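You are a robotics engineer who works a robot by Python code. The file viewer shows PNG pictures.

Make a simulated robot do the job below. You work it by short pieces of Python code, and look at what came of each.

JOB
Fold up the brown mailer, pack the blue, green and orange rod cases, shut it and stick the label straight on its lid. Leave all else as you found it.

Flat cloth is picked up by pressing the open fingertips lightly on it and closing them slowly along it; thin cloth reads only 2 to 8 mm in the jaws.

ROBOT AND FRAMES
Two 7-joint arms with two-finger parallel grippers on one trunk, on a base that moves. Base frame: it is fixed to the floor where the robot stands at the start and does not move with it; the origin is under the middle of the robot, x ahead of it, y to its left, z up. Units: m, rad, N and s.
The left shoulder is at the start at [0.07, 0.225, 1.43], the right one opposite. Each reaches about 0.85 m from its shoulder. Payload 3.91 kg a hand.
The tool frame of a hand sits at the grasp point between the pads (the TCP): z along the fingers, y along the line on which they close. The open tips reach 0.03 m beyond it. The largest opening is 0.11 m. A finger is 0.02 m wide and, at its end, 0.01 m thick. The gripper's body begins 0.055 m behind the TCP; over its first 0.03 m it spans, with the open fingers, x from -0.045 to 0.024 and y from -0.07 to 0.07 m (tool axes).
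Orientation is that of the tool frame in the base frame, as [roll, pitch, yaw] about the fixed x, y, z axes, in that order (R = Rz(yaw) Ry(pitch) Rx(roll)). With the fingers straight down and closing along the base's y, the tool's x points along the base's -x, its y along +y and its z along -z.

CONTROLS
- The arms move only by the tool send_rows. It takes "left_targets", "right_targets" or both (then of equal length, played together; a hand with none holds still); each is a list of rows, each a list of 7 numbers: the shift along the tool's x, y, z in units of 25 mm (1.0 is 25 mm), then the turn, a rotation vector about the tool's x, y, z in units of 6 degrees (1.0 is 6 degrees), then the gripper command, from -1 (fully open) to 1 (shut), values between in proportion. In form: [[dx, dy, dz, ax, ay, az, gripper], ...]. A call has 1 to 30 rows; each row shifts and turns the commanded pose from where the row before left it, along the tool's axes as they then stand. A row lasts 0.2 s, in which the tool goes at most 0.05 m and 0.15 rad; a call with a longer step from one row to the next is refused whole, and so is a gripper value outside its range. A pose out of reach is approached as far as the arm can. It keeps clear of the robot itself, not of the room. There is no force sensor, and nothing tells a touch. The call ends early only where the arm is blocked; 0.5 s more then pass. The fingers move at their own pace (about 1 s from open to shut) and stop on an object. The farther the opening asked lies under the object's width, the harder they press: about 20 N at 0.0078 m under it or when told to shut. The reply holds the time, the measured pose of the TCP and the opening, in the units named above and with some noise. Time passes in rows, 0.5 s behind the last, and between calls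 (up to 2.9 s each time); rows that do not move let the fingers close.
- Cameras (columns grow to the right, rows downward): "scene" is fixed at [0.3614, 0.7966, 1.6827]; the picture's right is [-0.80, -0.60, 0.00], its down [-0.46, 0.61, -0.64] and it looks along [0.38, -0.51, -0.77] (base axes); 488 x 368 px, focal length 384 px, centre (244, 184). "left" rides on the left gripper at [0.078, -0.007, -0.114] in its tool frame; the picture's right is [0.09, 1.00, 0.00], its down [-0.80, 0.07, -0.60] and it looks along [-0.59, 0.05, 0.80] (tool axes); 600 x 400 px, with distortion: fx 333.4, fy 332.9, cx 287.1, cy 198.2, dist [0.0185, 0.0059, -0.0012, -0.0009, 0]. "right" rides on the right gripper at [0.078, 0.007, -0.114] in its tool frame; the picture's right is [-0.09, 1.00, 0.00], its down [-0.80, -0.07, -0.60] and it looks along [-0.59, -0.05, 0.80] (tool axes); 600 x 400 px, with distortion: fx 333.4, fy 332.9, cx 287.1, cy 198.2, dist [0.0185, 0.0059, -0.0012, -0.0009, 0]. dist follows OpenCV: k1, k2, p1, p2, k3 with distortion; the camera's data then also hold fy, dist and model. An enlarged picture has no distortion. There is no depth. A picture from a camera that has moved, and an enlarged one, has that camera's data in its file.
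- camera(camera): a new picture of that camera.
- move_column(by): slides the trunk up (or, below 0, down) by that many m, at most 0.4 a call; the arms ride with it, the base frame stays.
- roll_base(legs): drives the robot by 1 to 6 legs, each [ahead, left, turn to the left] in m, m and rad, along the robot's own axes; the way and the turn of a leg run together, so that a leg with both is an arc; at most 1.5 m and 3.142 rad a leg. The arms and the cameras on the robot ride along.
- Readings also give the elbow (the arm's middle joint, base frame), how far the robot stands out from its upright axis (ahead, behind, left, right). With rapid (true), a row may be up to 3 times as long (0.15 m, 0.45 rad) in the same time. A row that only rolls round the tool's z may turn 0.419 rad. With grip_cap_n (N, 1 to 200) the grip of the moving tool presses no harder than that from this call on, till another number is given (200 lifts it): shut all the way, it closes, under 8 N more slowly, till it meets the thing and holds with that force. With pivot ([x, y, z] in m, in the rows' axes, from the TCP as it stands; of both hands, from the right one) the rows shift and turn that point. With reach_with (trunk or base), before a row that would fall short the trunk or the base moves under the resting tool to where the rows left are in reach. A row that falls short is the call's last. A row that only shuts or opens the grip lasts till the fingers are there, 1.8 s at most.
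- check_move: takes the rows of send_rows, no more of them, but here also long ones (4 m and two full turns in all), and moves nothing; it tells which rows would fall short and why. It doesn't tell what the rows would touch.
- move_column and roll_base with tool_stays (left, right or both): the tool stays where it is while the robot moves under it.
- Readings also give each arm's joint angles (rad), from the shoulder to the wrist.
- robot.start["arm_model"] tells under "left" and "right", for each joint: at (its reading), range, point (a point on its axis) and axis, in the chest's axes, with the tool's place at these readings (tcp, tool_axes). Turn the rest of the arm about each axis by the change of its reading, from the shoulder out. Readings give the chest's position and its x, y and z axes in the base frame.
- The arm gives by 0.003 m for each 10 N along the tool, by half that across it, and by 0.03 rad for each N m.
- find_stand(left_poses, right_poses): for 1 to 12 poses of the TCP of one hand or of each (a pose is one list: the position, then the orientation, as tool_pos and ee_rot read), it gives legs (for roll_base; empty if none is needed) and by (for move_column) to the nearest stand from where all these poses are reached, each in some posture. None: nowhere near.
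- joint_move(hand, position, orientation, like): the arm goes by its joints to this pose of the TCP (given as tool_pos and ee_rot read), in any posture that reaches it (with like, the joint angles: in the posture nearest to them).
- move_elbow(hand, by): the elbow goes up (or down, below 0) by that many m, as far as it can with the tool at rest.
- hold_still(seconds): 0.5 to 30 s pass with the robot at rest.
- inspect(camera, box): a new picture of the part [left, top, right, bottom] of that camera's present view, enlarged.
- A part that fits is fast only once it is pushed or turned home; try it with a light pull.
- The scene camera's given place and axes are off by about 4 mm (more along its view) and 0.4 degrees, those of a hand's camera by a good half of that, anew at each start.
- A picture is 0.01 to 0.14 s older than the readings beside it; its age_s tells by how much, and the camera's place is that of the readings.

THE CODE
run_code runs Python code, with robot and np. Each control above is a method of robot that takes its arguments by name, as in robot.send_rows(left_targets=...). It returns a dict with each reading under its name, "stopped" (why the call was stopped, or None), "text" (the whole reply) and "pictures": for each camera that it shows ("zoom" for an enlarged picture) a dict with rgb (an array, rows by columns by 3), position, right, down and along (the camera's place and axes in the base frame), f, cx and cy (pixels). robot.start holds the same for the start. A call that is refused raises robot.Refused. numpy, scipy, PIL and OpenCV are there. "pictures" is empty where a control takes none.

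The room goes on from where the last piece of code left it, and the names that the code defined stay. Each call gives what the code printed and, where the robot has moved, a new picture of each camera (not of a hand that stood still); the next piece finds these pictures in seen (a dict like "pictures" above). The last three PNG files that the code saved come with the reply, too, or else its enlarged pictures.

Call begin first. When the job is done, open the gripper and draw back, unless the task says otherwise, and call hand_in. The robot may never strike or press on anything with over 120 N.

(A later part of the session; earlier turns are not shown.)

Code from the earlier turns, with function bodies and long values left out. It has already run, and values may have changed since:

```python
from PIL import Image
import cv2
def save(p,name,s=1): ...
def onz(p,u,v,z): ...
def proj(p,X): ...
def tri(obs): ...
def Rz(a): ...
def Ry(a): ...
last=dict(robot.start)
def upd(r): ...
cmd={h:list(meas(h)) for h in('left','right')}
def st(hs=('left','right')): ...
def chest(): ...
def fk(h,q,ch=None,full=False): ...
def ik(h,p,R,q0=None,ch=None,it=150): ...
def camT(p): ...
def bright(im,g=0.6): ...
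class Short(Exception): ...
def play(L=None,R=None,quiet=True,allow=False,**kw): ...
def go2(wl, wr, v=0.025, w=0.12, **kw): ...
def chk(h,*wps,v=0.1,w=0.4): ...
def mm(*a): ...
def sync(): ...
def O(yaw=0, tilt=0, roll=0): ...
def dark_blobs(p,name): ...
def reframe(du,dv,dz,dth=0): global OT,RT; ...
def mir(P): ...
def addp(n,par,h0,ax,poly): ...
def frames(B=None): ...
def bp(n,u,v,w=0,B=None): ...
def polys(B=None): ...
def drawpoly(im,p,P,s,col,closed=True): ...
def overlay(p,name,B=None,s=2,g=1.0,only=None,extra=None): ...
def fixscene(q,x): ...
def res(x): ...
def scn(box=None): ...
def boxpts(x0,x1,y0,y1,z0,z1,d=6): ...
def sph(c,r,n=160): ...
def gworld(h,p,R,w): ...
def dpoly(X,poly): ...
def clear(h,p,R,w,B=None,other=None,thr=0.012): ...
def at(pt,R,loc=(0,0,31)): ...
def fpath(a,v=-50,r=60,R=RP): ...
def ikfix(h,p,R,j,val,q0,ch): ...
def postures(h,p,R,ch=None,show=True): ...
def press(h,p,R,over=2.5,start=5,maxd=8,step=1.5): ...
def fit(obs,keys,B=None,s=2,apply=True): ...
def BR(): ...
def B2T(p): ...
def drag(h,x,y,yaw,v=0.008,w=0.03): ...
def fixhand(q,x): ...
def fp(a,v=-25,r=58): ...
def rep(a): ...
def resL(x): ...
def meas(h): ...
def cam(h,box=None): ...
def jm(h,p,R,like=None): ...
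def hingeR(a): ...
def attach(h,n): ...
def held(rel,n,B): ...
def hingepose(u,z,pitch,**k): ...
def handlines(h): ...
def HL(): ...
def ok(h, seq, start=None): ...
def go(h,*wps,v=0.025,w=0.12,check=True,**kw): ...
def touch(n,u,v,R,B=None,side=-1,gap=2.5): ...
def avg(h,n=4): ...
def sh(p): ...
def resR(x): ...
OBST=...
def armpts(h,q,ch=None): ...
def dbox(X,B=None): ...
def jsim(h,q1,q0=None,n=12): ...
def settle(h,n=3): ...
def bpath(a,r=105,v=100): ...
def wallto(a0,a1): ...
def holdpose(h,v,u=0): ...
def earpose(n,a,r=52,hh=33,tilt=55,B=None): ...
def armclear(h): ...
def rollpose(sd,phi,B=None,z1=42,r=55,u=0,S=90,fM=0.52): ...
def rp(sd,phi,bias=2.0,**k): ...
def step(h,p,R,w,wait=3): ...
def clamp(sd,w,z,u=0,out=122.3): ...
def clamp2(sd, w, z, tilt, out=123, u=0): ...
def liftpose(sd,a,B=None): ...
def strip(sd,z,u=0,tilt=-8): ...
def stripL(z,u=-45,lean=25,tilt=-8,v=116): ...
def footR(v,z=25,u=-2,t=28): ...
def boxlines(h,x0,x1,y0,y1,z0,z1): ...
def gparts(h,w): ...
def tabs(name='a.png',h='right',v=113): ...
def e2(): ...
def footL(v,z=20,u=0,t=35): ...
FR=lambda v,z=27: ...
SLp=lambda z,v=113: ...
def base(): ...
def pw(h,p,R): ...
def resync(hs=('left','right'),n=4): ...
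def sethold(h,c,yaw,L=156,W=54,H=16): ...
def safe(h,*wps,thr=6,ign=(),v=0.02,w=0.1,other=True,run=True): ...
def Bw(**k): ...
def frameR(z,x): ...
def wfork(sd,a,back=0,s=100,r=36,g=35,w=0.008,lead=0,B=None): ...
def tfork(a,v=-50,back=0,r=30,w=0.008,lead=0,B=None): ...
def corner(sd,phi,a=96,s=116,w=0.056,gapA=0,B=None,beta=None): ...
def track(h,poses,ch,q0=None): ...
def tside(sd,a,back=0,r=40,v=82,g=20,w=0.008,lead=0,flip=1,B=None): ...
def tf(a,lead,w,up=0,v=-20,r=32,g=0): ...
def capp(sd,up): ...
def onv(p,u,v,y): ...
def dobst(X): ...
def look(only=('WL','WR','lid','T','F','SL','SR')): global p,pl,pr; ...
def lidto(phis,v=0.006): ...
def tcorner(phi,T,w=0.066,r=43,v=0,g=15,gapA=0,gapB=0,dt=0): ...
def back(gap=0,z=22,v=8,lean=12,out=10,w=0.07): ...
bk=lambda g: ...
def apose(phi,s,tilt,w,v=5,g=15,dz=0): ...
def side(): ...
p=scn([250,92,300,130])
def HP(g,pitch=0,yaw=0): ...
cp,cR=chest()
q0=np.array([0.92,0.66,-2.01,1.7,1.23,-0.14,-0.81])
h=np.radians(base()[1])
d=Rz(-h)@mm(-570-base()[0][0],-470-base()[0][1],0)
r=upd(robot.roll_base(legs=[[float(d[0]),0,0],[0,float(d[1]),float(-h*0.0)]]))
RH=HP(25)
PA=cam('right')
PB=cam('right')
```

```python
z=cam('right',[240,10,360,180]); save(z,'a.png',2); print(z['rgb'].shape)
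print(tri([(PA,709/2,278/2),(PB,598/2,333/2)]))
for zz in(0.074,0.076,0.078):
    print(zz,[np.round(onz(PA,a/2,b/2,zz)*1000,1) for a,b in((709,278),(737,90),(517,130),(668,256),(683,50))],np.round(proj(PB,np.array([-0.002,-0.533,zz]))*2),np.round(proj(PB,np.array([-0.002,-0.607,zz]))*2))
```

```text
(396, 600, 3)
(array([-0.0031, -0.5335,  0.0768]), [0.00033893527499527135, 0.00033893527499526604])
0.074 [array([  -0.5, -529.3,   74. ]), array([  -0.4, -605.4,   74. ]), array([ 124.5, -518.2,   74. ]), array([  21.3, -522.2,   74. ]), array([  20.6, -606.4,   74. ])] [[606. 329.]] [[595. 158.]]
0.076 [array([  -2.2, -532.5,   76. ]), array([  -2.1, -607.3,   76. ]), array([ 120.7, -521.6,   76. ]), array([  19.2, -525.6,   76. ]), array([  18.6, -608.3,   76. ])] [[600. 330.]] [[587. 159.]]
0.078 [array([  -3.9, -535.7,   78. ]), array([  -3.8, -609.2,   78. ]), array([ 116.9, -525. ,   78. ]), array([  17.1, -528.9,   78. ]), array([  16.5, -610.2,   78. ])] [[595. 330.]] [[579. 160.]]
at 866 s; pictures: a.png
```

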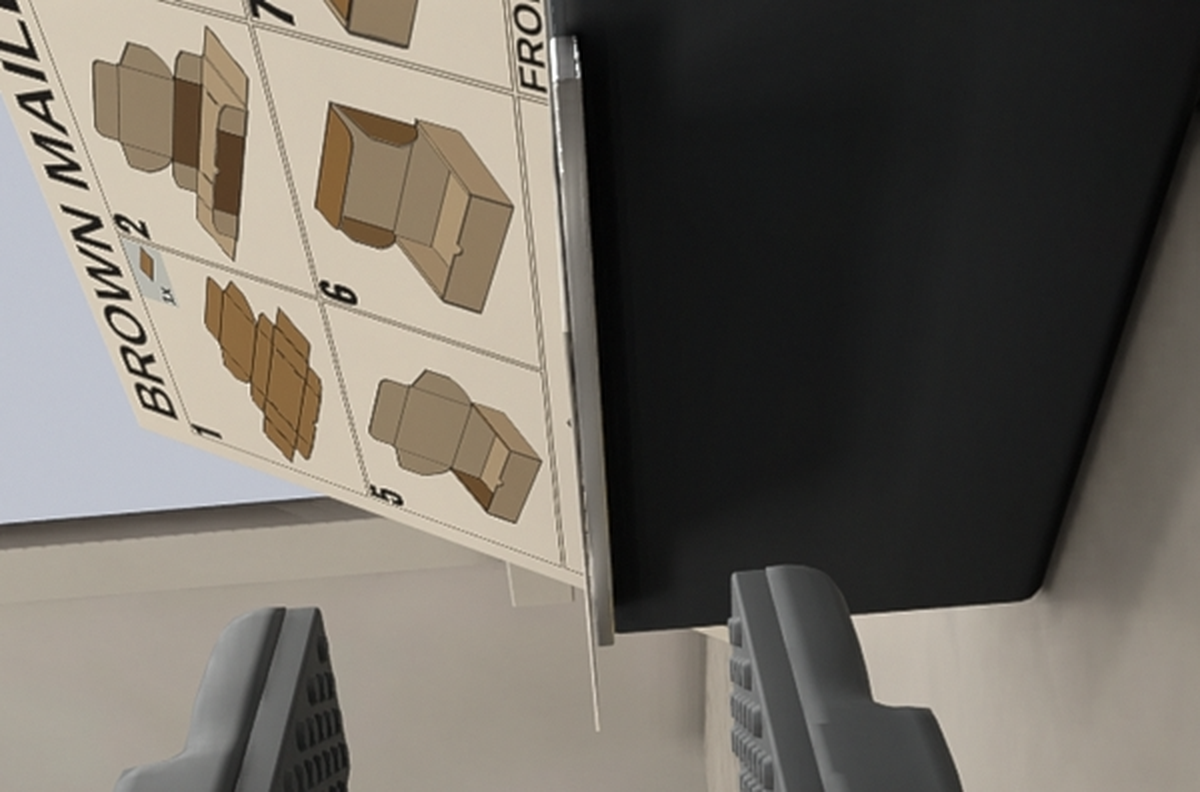

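```python
RH=HP(22)
tip=lambda u,z,R=None,v=-570.5:(at(mm(u,v,z),RH if R is None else R),RH if R is None else R)
go('right',(*tip(-15,76.5),0.016),v=0.008); play(R=[(*tip(-15,76.5),0.016)]*4)
z1=cam('right',[220,80,360,200])
go('right',tip(10.5,76.5),v=0.004); st(['right'])
z2=cam('right',[220,80,360,200]); overlay(z2,'b.png',only=[],extra=[np.array([mm(-2.7,-533,76.5),mm(-2.7,-608,76.5),mm(18.5,-608,76.5),mm(18.5,-533,76.5)])]); save(z1,'a.png',2)
```

```text
right p [ -16.1 -581.7   77.7] err [2.2 0.5 1.2] rot err [-0.2  0.1  0.1] open 0.0165 q [ 0.85  0.78 -1.97  1.62  1.12 -0.29 -0.56]
at 870 s; pictures: scene, right, b.png, a.png
```

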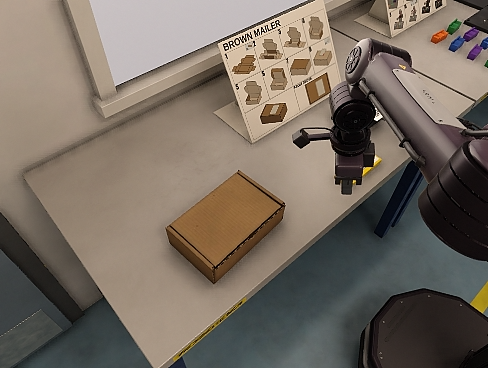

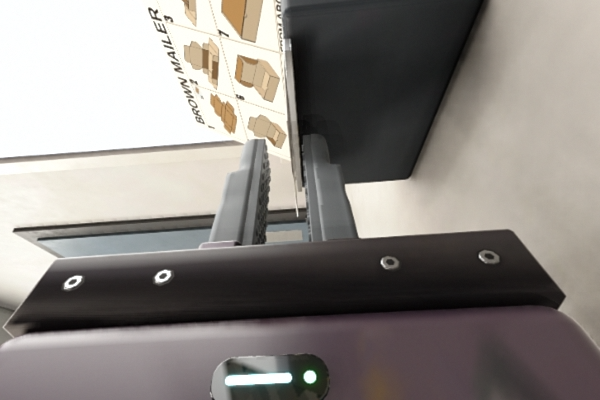

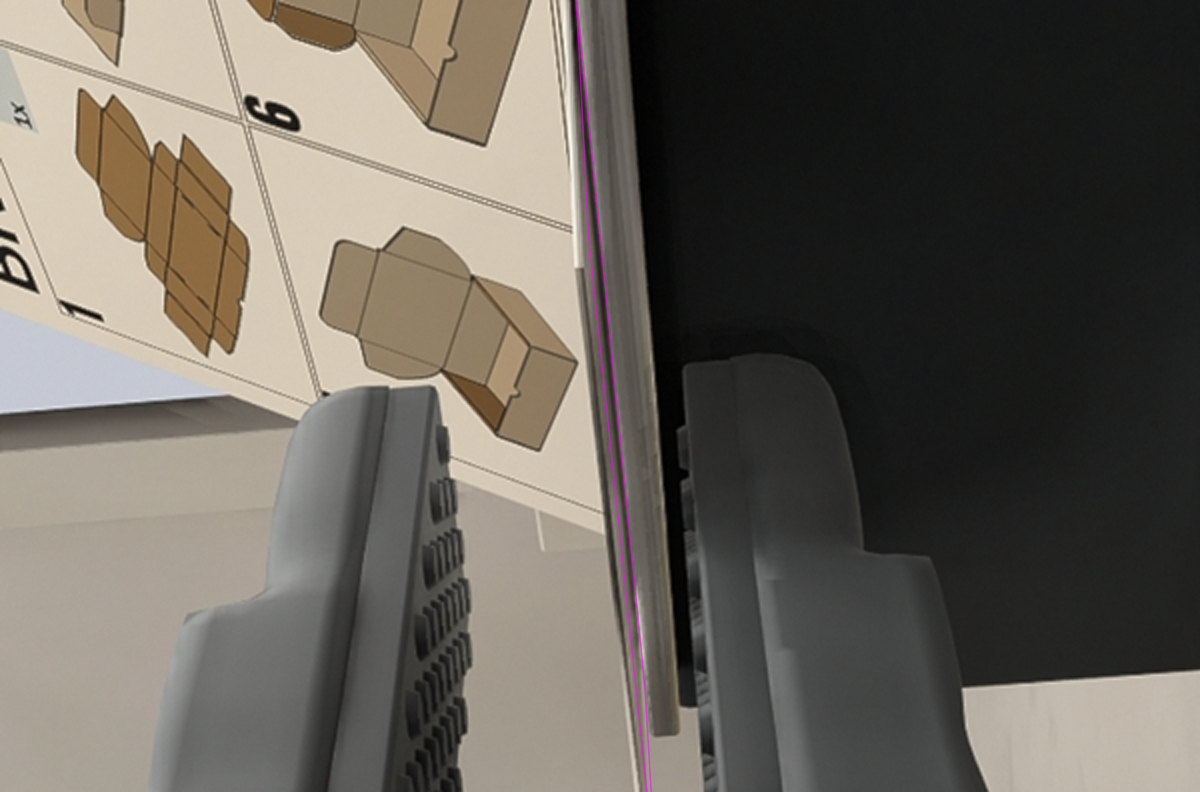

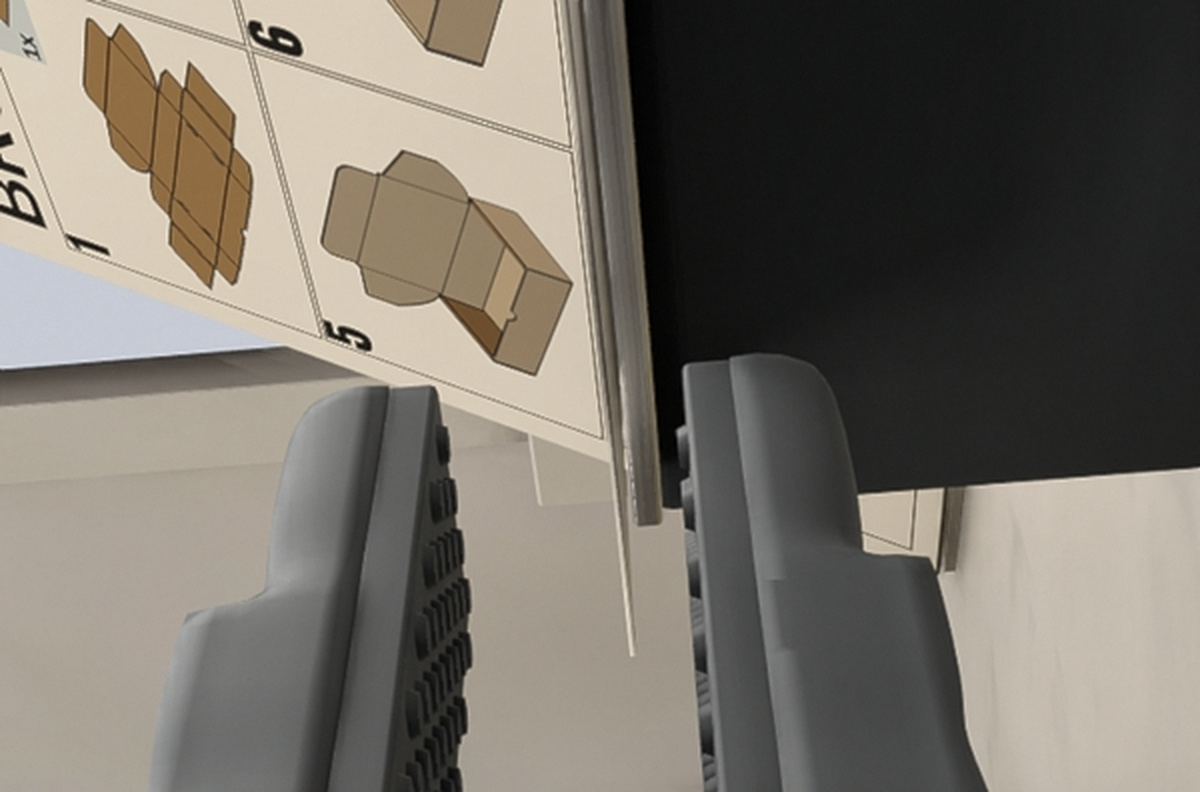

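```python
go('right',tip(10.5,74.7),v=0.001)
play(R=[(*tip(10.5,74.7),0.006)]*5)
z1=cam('right',[220,80,360,200]); save(z1,'a.png',1)
play(R=[(*tip(10.5,74.7),0.0)]*5); st(['right'])
z2=cam('right',[220,80,360,200]); save(z2,'b.png',2)
```

```text
right p [ -18.5 -583.4   76. ] err [-0.3 -1.3  1.3] rot err [ 0.2 -0.1  0.2] open 0.0001 q [ 0.84  0.78 -1.97  1.61  1.13 -0.28 -0.55]
at 874 s; pictures: scene, right, a.png, b.png
```

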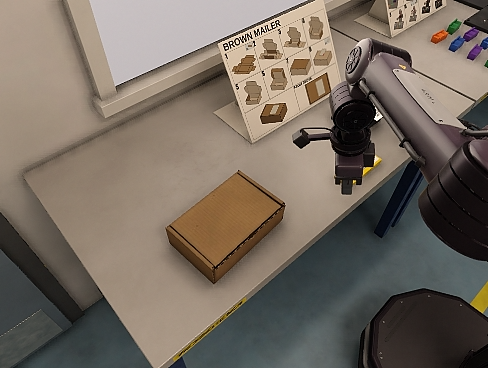

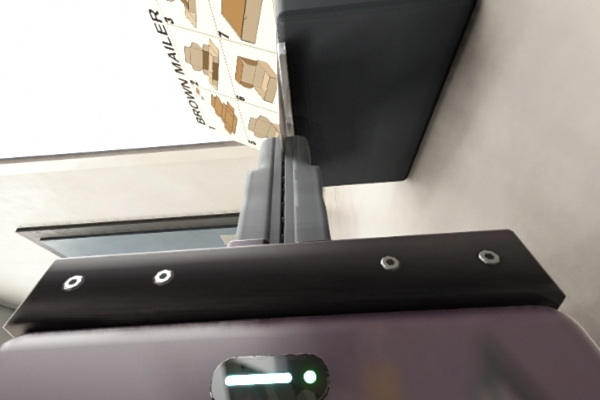

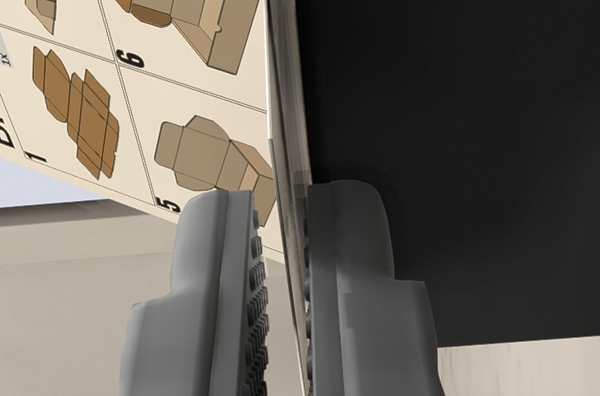

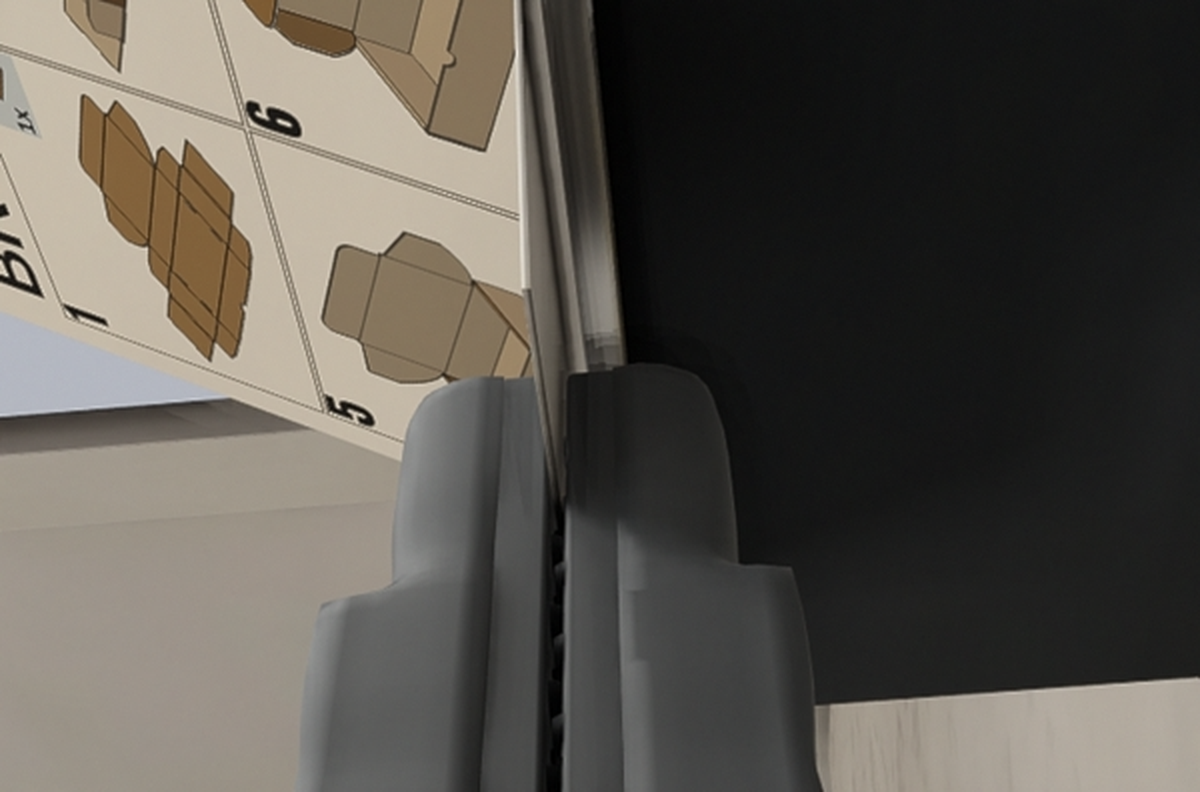

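```python
safe('left',(mm(-190,20,210),O(-140,10,0)))
p=scn([325,80,405,140]); save(p,'a.png',2)
R3=HP(22,4)
go('right',tip(10.5,79,HP(22,2)),tip(10,84,R3),v=0.0015,w=0.02); st(['right'])
p=scn([325,80,405,140]); save(p,'b.png',2)
z2=cam('right',[200,0,380,170]); save(z2,'c.png',2)
```

```text
left clear {}
CHECK left 10 left hand would fall short: row 7, 8, 9, 10 (row 7: joint 3, 5 at its end (1 is at the shoulder); short by 0.009 m and 0.0 rad; another posture of the arm reaches the last pose; with reach_with the robot looks for a place from which the rows are in reach)
Traceback (most recent call last):
  File "code190", line 2, in <module>
    safe('left',(mm(-190,20,210),O(-140,10,0)))
    ~~~~^^^^^^^^^^^^^^^^^^^^^^^^^^^^^^^^^^^^^^^
  File "code127", line 19, in safe
    if run: return go(h,*wps,v=v,w=w)
                   ~~^^^^^^^^^^^^^^^^
  File "code40", line 10, in go
    if check and len(s)>1 and not ok(h,s): raise Short()
                                           ^^^^^^^^^^^^^
Short
at 874 s; pictures: scene
```

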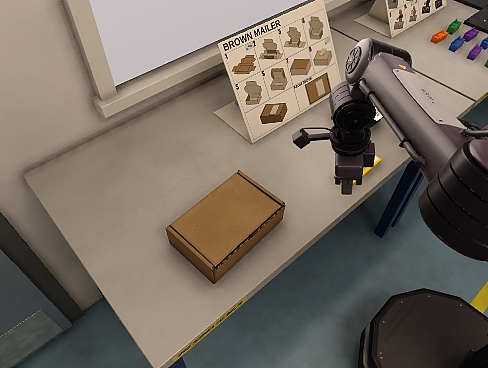

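```python
safe('left',(mm(-170,-120,210),O(0,15,180)),(mm(-200,20,180),O(20,30,180)))
p=scn([325,80,405,140]); save(p,'a.png',2)
R3=HP(22,4)
go('right',tip(10.5,79,HP(22,2)),tip(10,84,R3),v=0.0015,w=0.02); st(['right'])
p=scn([325,80,405,140]); save(p,'b.png',2)
z2=cam('right',[200,0,380,170]); save(z2,'c.png',2)
```

```text
left clear {}
right p [ -17.7 -581.2   86.2] err [1.  0.9 0.2] rot err [0.1 0.3 0.3] open 0.0001 q [ 0.89  0.84 -1.96  1.71  1.03 -0.35 -0.53]
at 881 s; pictures: scene, right, left, a.png, b.png, c.png
```

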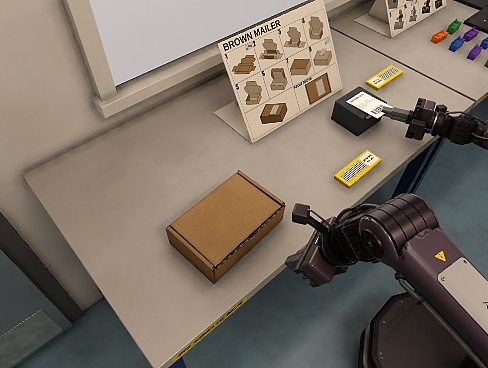

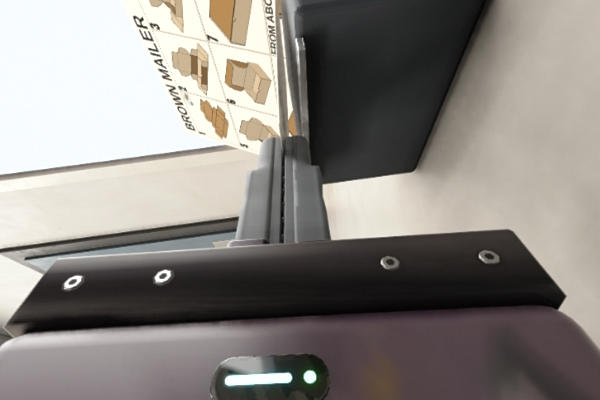

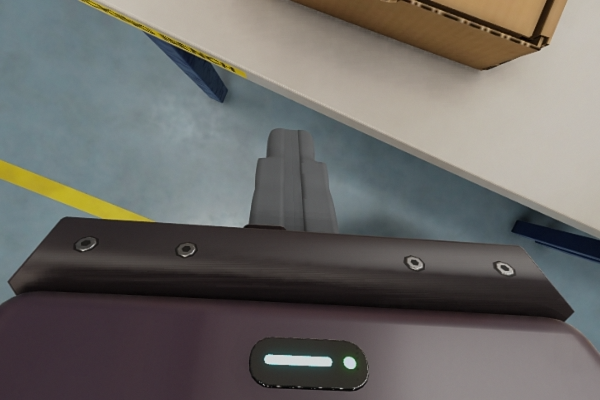

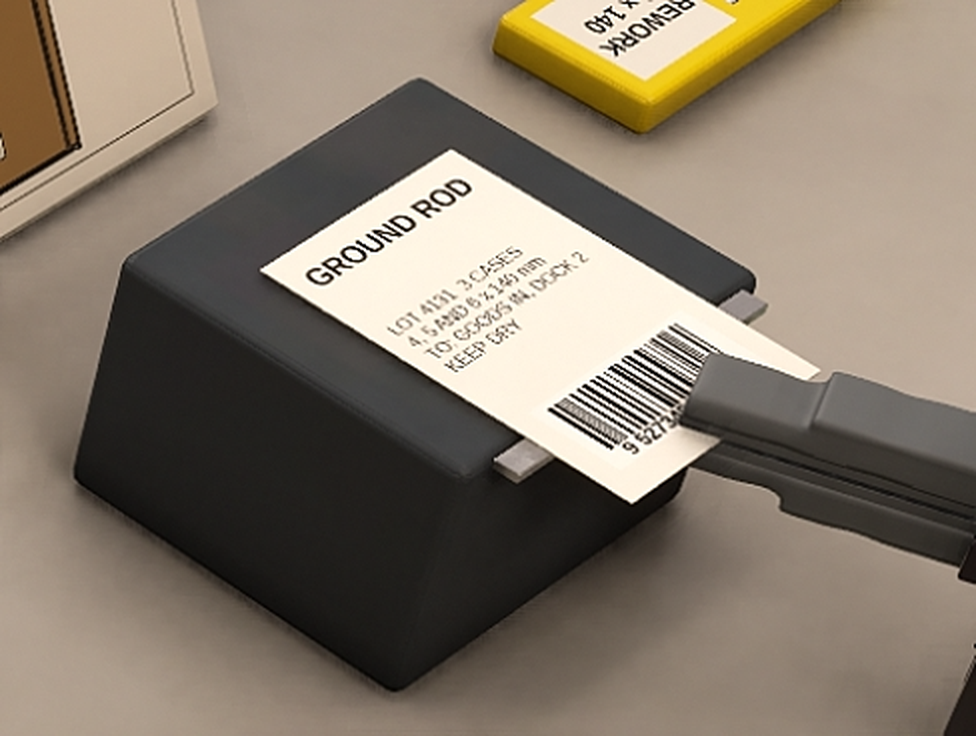

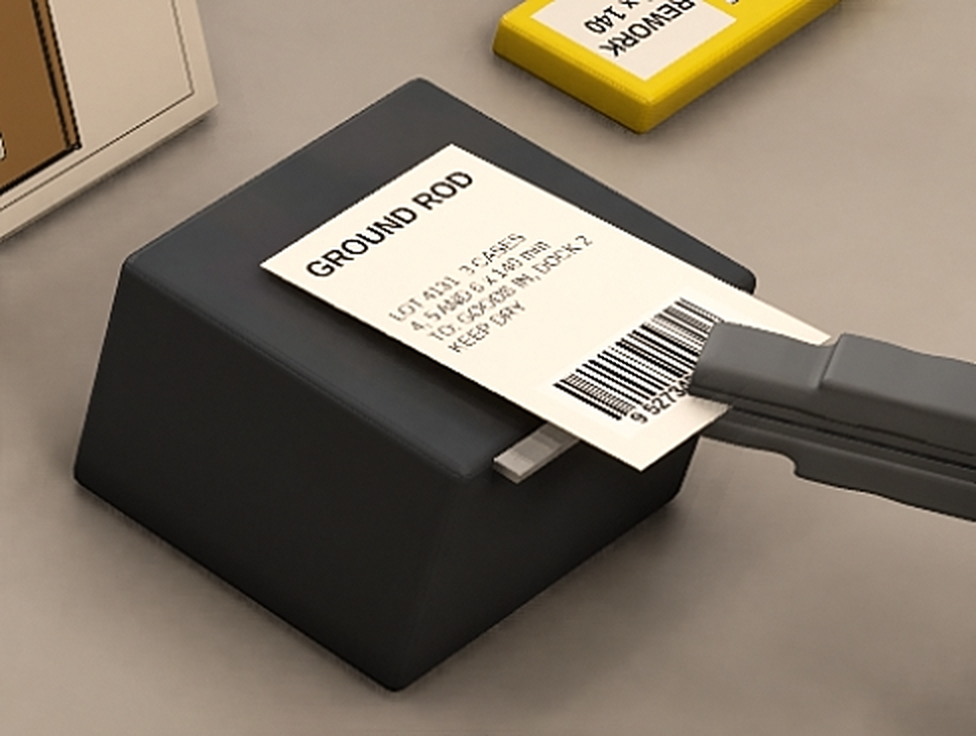

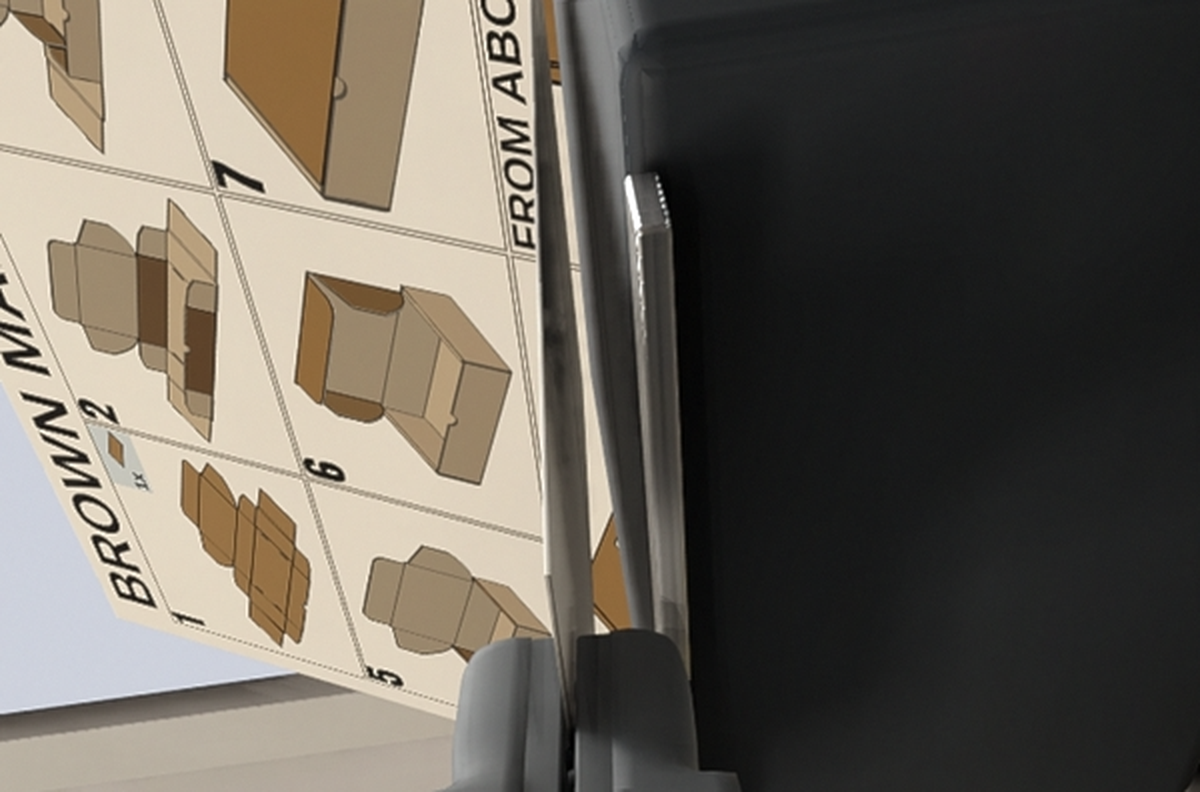

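```python
p0,R0=tip(10.5,75.5)
LAB=(np.array([mm(-2.7,-532.5,75.5),mm(-2.7,-608.5,75.5),mm(111.3,-608.5,75.5),mm(111.3,-532.5,75.5)])-p0)@R0
go('right',tip(8,100,R3),v=0.004); go('right',tip(-40,160,R3),v=0.012)
p=scn([325,60,425,140]); overlay(p,'a.png',only=[],extra=[LAB@meas('right')[1].T+meas('right')[0]])
h=np.radians(base()[1]); d=Rz(-h)@mm(-555-base()[0][0],50-base()[0][1],0)
r=upd(robot.roll_base(legs=[[float(d[0]),float(d[1]),0]])); print(r['stopped'],base())
sync(); resync(n=3); st()
p=scn([150,130,330,300]); overlay(p,'b.png',only=['lid','F','SL'],extra=[LAB@meas('right')[1].T+meas('right')[0]])
```

```text
None (array([-559.,   58.]), np.float64(3.1))
left resync [-0.8 -1.  -0.2] [ 0.  -0.1 -0.1]
right resync [-1.5  0.9 -0.5] [0.1 0.  0. ]
left p [-185.5  542.2  178.8] err [ 0. -0.  0.] rot err [-0.  0.  0.] open 0.0 q [ 1.97  1.94 -1.93  2.17 -1.2  -0.36 -1.12]
right p [-51.8 -57.8 163.5] err [ 0.  -0.1  0. ] rot err [ 0. -0. -0.] open 0.0001 q [ 0.96  1.03 -1.99  2.09  1.06 -0.42 -0.72]
at 890 s; pictures: scene, right, left, a.png, b.png
```

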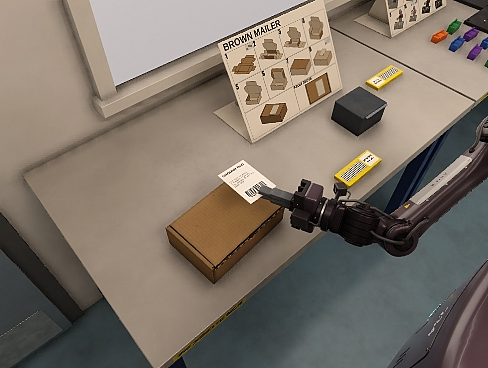

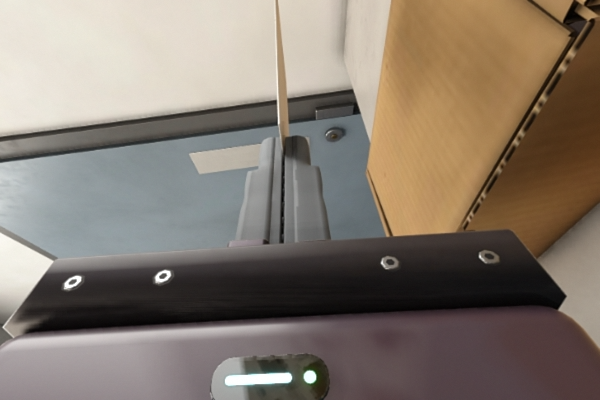

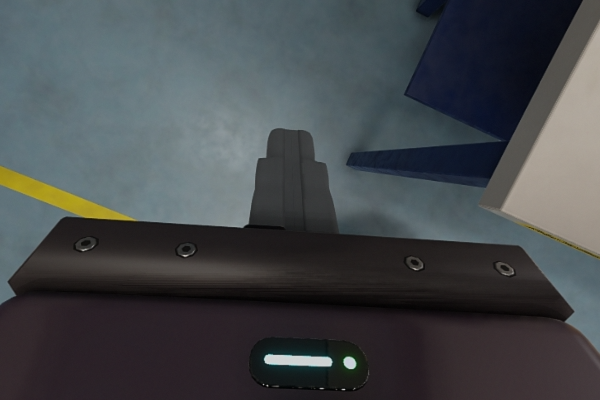

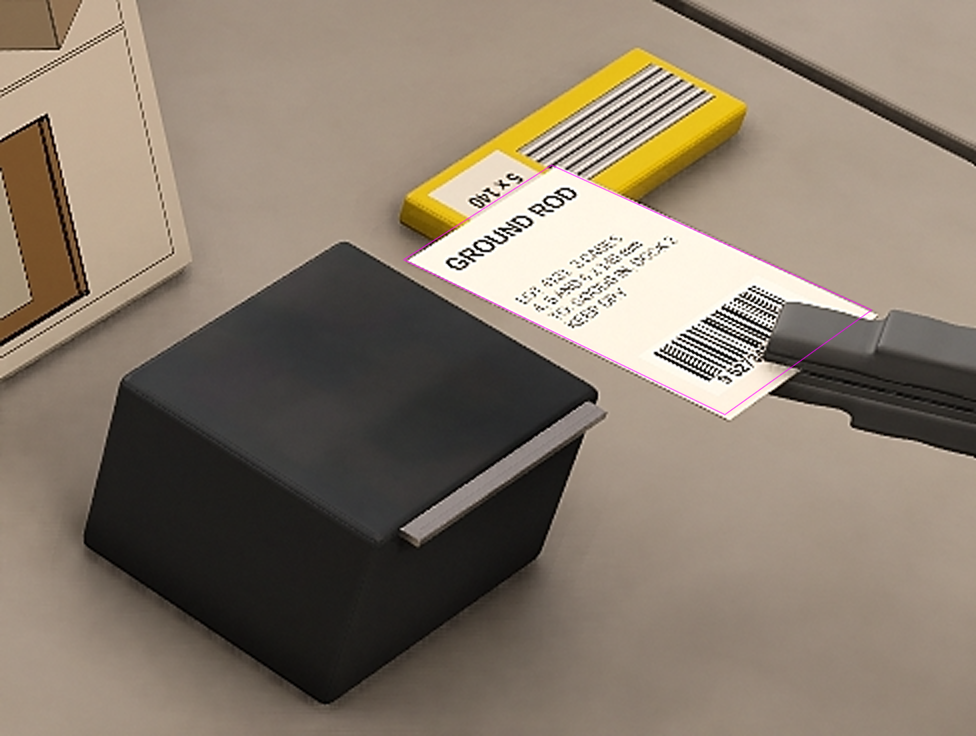

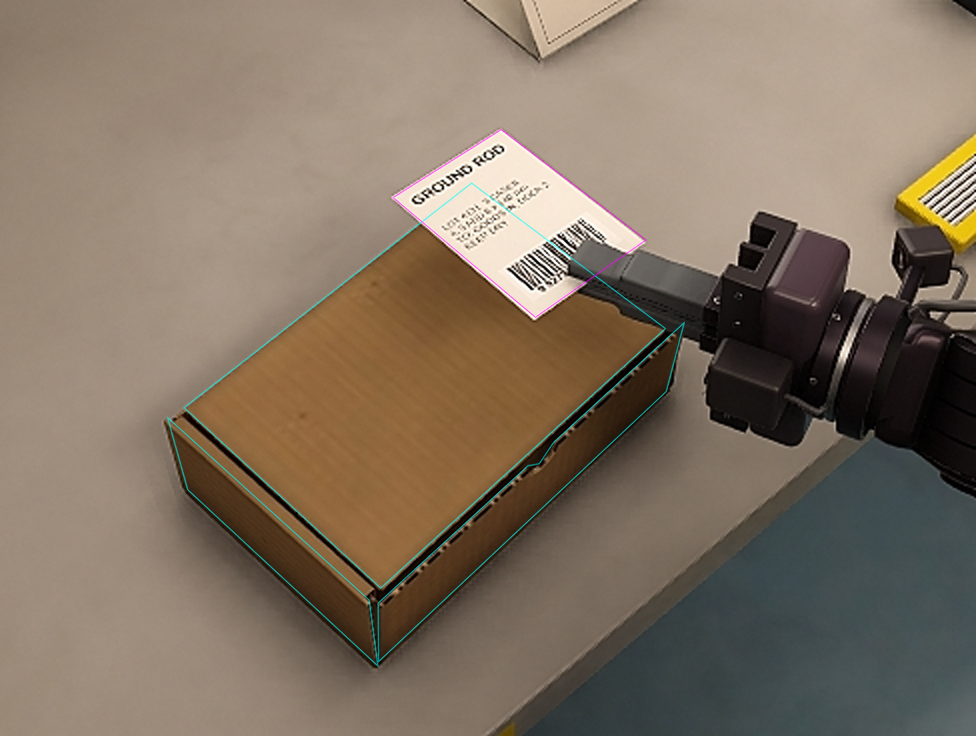

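```python
LABC=LAB.mean(0); lx=(LAB[3]+LAB[2]-LAB[0]-LAB[1]); lx/=np.linalg.norm(lx); ly=(LAB[0]+LAB[3]-LAB[1]-LAB[2]); ly/=np.linalg.norm(ly); RLAB=np.stack([lx,ly,np.cross(lx,ly)],1)
def lidtop(u,v,B=None): return bp('lid',151.5+(76.5-u),v,-1.4,B)
def lpose(up,pitch=7,du=0,dv=0,dyaw=0):
    # far edge of the label 'up' mm above the lid
    Rw=BR()@Rz(np.radians(dyaw))@Ry(np.radians(pitch)); R=Rw@RLAB.T
    far=lidtop(57+du,-20+dv)+mm(0,0,up); return far-R@((LAB[2]+LAB[3])/2),R
print(np.round(lidtop(57,-20)*1000,1),np.round(lidtop(-57,-20)*1000,1))
for pt in(6,7,8): print(pt,clear('right',*lpose(0,pt),0.0))
safe('right',lpose(50),lpose(14),v=0.01,thr=5)
RV=BR()@O(-90,25,180)
safe('left',(mm(-100,380,220),O(-20,25,180),0.11),(mm(10,200,220),RV),(B2T(mm(0,0,175)),RV))
st()
pl=cam('left'); overlay(pl,'a.png',g=0.6,only=['lid','F'],extra=[LAB@meas('right')[1].T+meas('right')[0]])
```

```text
[82.6 -1.1 76.7] [-30.8 -12.8  72.7]
6 {'f/F': 1.4, 'f/lid': 3.7, 'f/T': 4.8}
7 {'f/F': 3.8, 'f/lid': 5.8, 'f/T': 7.0}
8 {'f/F': 6.2, 'f/lid': 8.0, 'f/T': 9.3}
right clear {}
left clear {'f/hand': 27.2}
left p [ 23.8  14.4 175.3] err [-0.7  1.4  0.3] rot err [0.1 0.2 0. ] open 0.1096 q [ 1.74  0.16 -1.9   1.21 -0.92  0.43 -1.9 ]
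right p [-44.2 -28.4 108. ] err [-0.1 -2.6  1.5] rot err [-0.1 -0.2  0.1] open 0.0001 q [ 0.92  0.91 -2.    1.92  0.98 -0.36 -0.62]
at 899 s; pictures: scene, right, left, a.png
```

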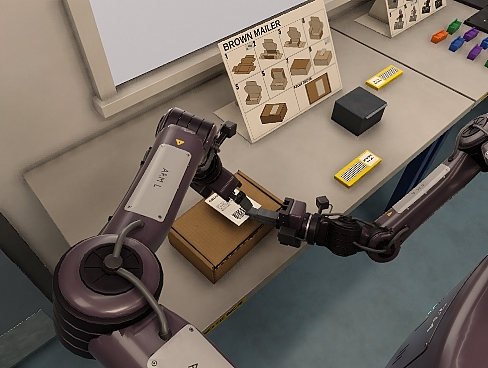

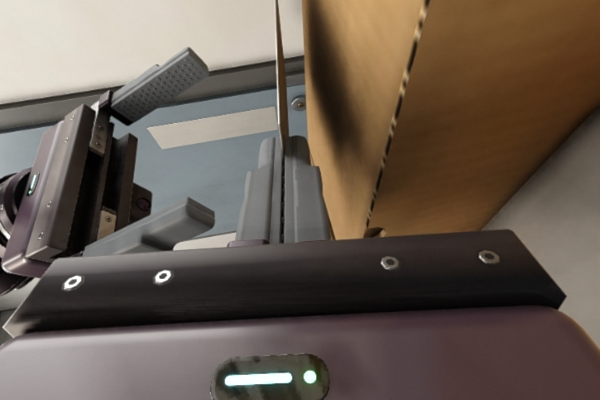

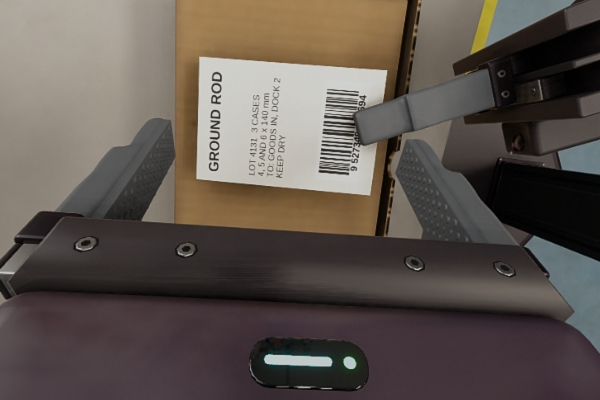

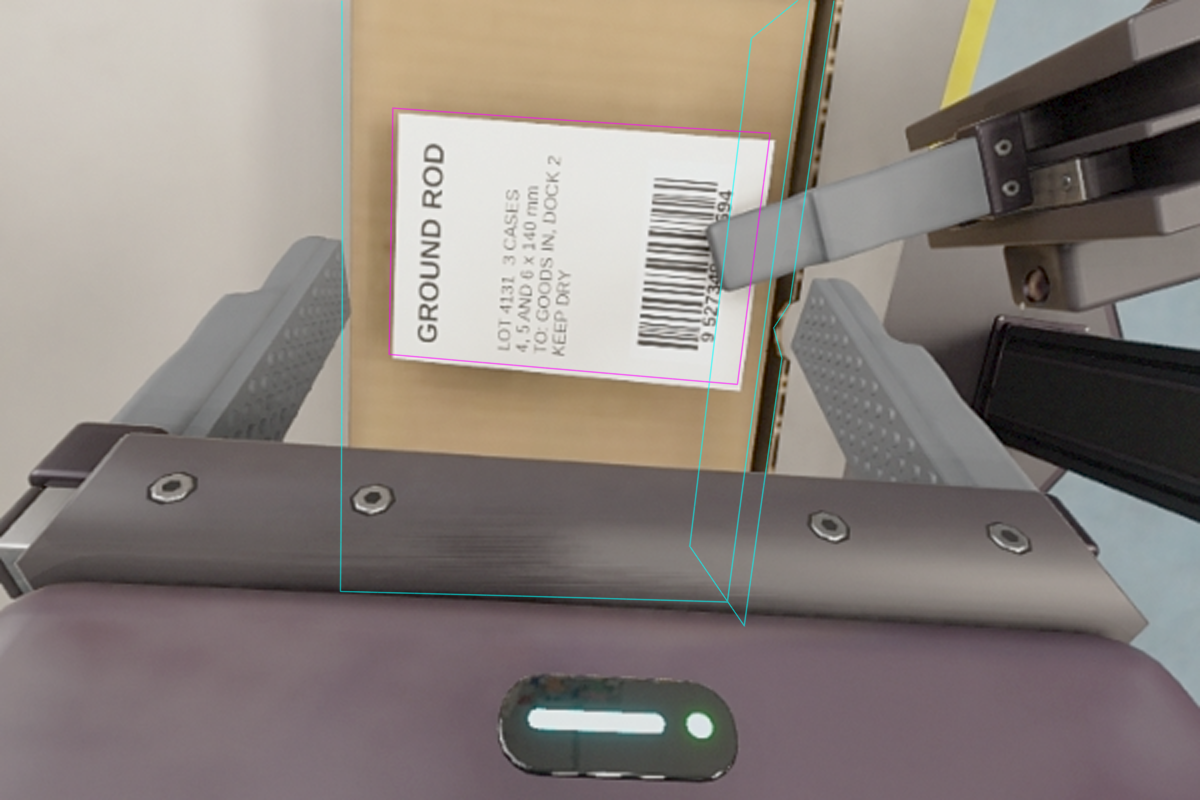

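```python
def edgefit(pic,a,b,z0,z1=None,wid=7,n=30,sign=1):
    # refine a straight edge between pixel points a,b (1x) and return its points on the plane(s)
    g=cv2.GaussianBlur(pic['rgb'].astype(np.float32),(0,0),0.8); a=np.array(a,float);b=np.array(b,float); t=(b-a)/np.linalg.norm(b-a); nn=np.array([-t[1],t[0]]); P=[]
    for s in np.linspace(0.03,0.97,n):
        c=a+(b-a)*s; k=np.arange(-wid,wid+0.01,0.25); xy=(c+k[:,None]*nn-0.5).astype(np.float32)
        v=cv2.remap(g,xy[None,:,0],xy[None,:,1],cv2.INTER_LINEAR)[0]; d=np.linalg.norm(v[4:]-v[:-4],axis=1); i=np.argmax(d); lo=max(0,i-4); hi=min(len(d),i+5); kk=(k[2:-2][lo:hi]*d[lo:hi]**2).sum()/(d[lo:hi]**2).sum()
        P.append(onz(pic,*(c+kk*nn),z0+(0 if z1 is None else (z1-z0)*s)))
    P=(np.array(P)-B2T(mm(0,0,0)))@BR(); c=P.mean(0); d=np.linalg.svd(P[:,:2]-c[:2])[2][0]
    ang=(np.degrees(np.arctan2(d[1],d[0]))+45)%90-45
    return np.round(c[:2]*1000,1),round(float(ang),2),round(float(np.std((P[:,:2]-c[:2])@np.array([-d[1],d[0]]))*1000),2)
LW=LAB@meas('right')[1].T+meas('right')[0]; zf=LW[2:,2].mean(); zn=LW[:2,2].mean(); print(zf,zn)
print('lid back',edgefit(pl,(176,5),(175,110),0.077,wid=4),edgefit(pl,(175,170),(174.5,220),0.077,wid=4))
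print('lid front',edgefit(pl,(408,2),(396,88),0.072,wid=2.5),edgefit(pl,(387,150),(376,232),0.072,wid=2.5))
print('label far',edgefit(pl,(199.5,57),(196.5,179.5),zf,wid=4))
print('label right',edgefit(pl,(199.5,57),(387,70.5),zf,zn,wid=4))
print('label left',edgefit(pl,(196.5,179.5),(370.5,195),zf,zn,wid=4))
print('notch',np.round((onz(pl,394,165,0.068)-B2T(mm(0,0,0)))@BR()*1000,1))
```

```text
0.09257765682031421 0.10613247166400375
lid back (array([ 73.1, -59.5]), -0.02, 0.03) (array([73.3, 32. ]), -0.59, 0.09)
lid front (array([-77.1, -81.6]), -0.29, 0.1) (array([-77.1,  20. ]), 0.06, 0.09)
label far (array([ 54.5, -22. ]), -0.46, 0.08)
label right (array([ -2.8, -58.9]), -0.29, 0.07)
label left (array([-2.4, 17.2]), -0.36, 0.09)
notch [-85.6   0.1  68. ]
at 899 s; pictures: none, as the robot has not moved
```

```python
LP=lambda up,back=0:lpose(up,8,du=1.0-back,dv=0.9,dyaw=0.3)
go('right',LP(8),v=0.003,w=0.02); ims=[]
for up in(5,2.5,0.5,-1.5):
    go('right',LP(up),v=0.0015); z=cam('right',[250,0,370,180]); im=bright(z['rgb'],0.7); ims.append(im[:,150:450] if im.shape[1]>=450 else im); print(up,np.round((meas('right')[0]-cmd['right'][0])*1000,1),im.shape)
Image.fromarray(np.hstack(ims)).resize((1600,int(1600*ims[0].shape[0]/sum(i.shape[1] for i in ims)))).save('a.png')
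p=scn([195,175,295,250]); save(p,'b.png',2)
```

```text
5 [-1.3  0.5  1.2] (396, 600, 3)
2.5 [ 1.3 -1.9  1.6] (396, 600, 3)
0.5 [ 0.6 -1.7  0.3] (396, 600, 3)
-1.5 [ 0.1 -2.1 -0.1] (396, 600, 3)
at 903 s; pictures: scene, right, a.png, b.png
```

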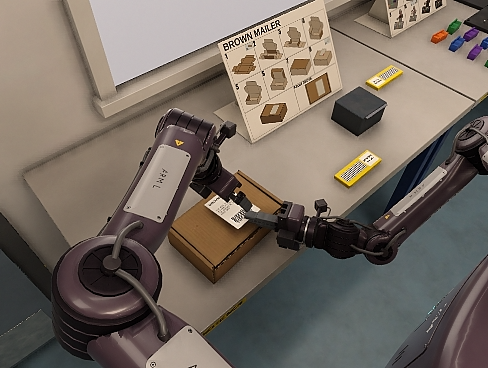

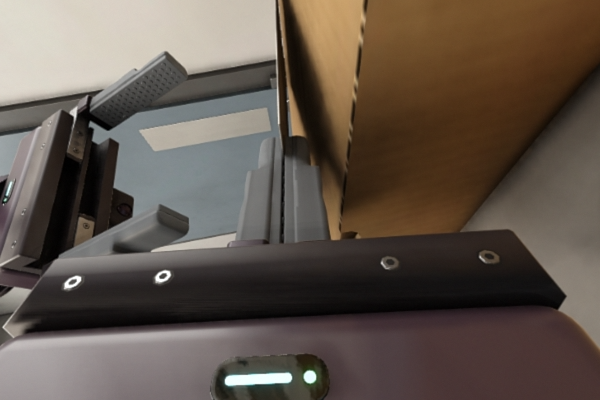

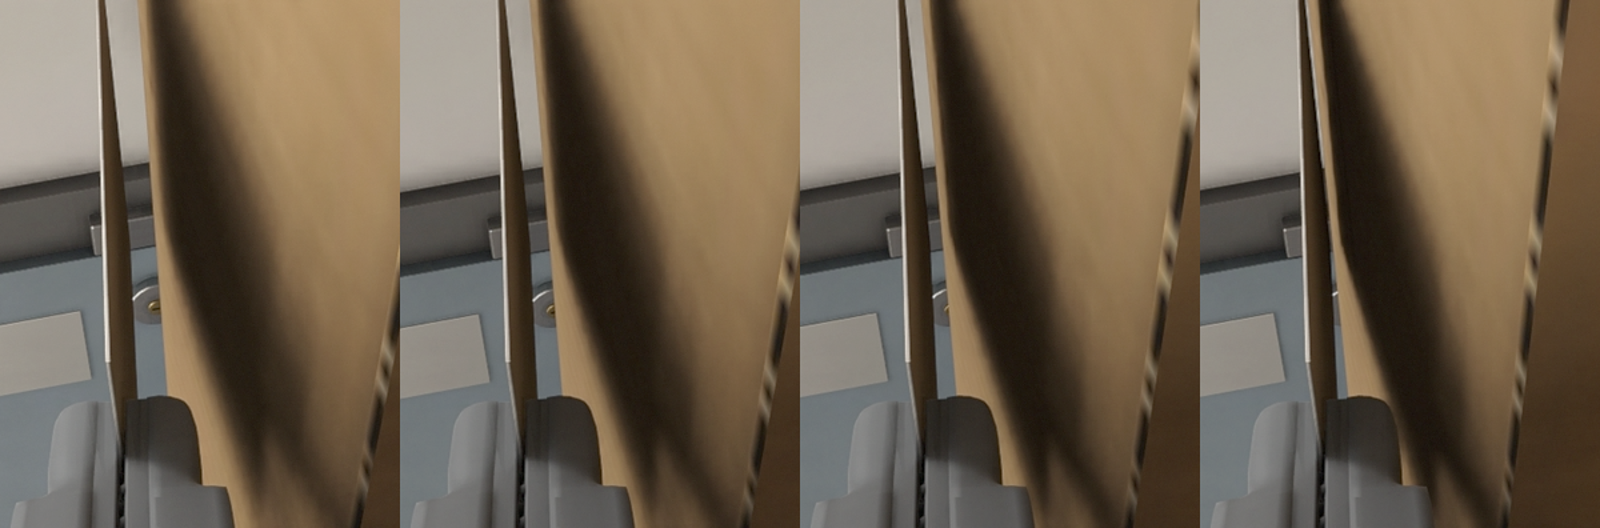

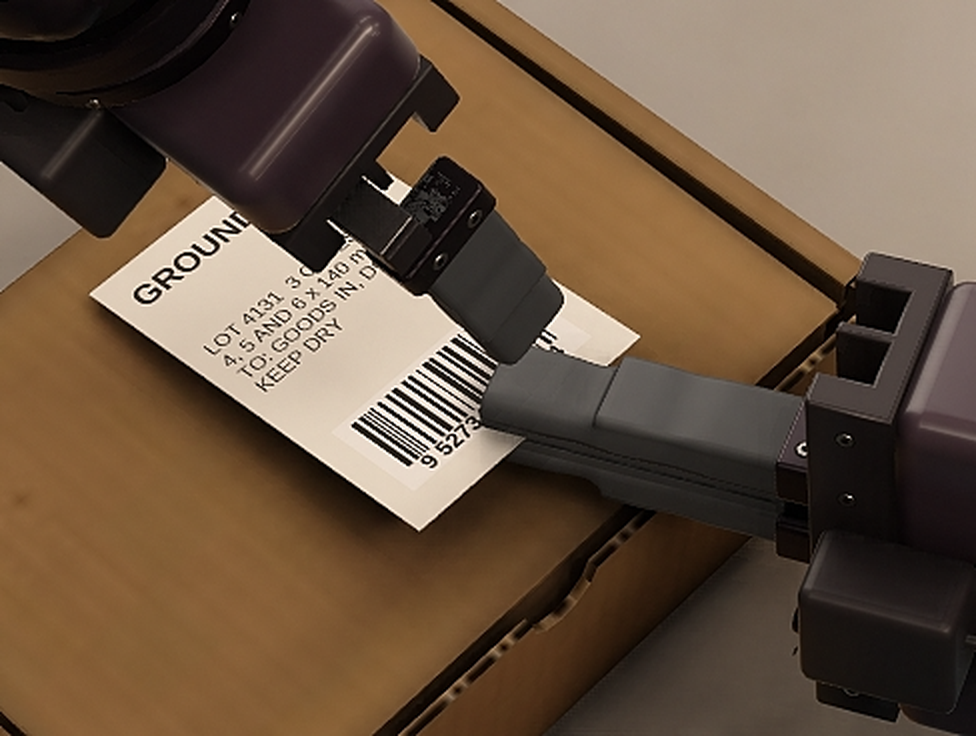

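```python
ims=[]
for up in(-3,-4.5,-6):
    go('right',LP(up),v=0.0015); z=cam('right',[220,0,370,100]); im=bright(z['rgb'],0.6); ims.append(im[:,130:430]); print(up,np.round((meas('right')[0]-cmd['right'][0])*1000,1),im.shape)
Image.fromarray(cv2.resize(np.hstack(ims),None,fx=1.6,fy=1.6,interpolation=cv2.INTER_CUBIC)).save('a.png')
p=scn([195,175,295,250]); save(p,'b.png',2)
```

```text
-3 [ 1.2 -0.2 -0.2] (396, 600, 3)
-4.5 [ 1.  -0.2  1.5] (396, 600, 3)
-6 [ 0.5 -0.7  1.8] (396, 600, 3)
at 905 s; pictures: scene, right, a.png, b.png
```

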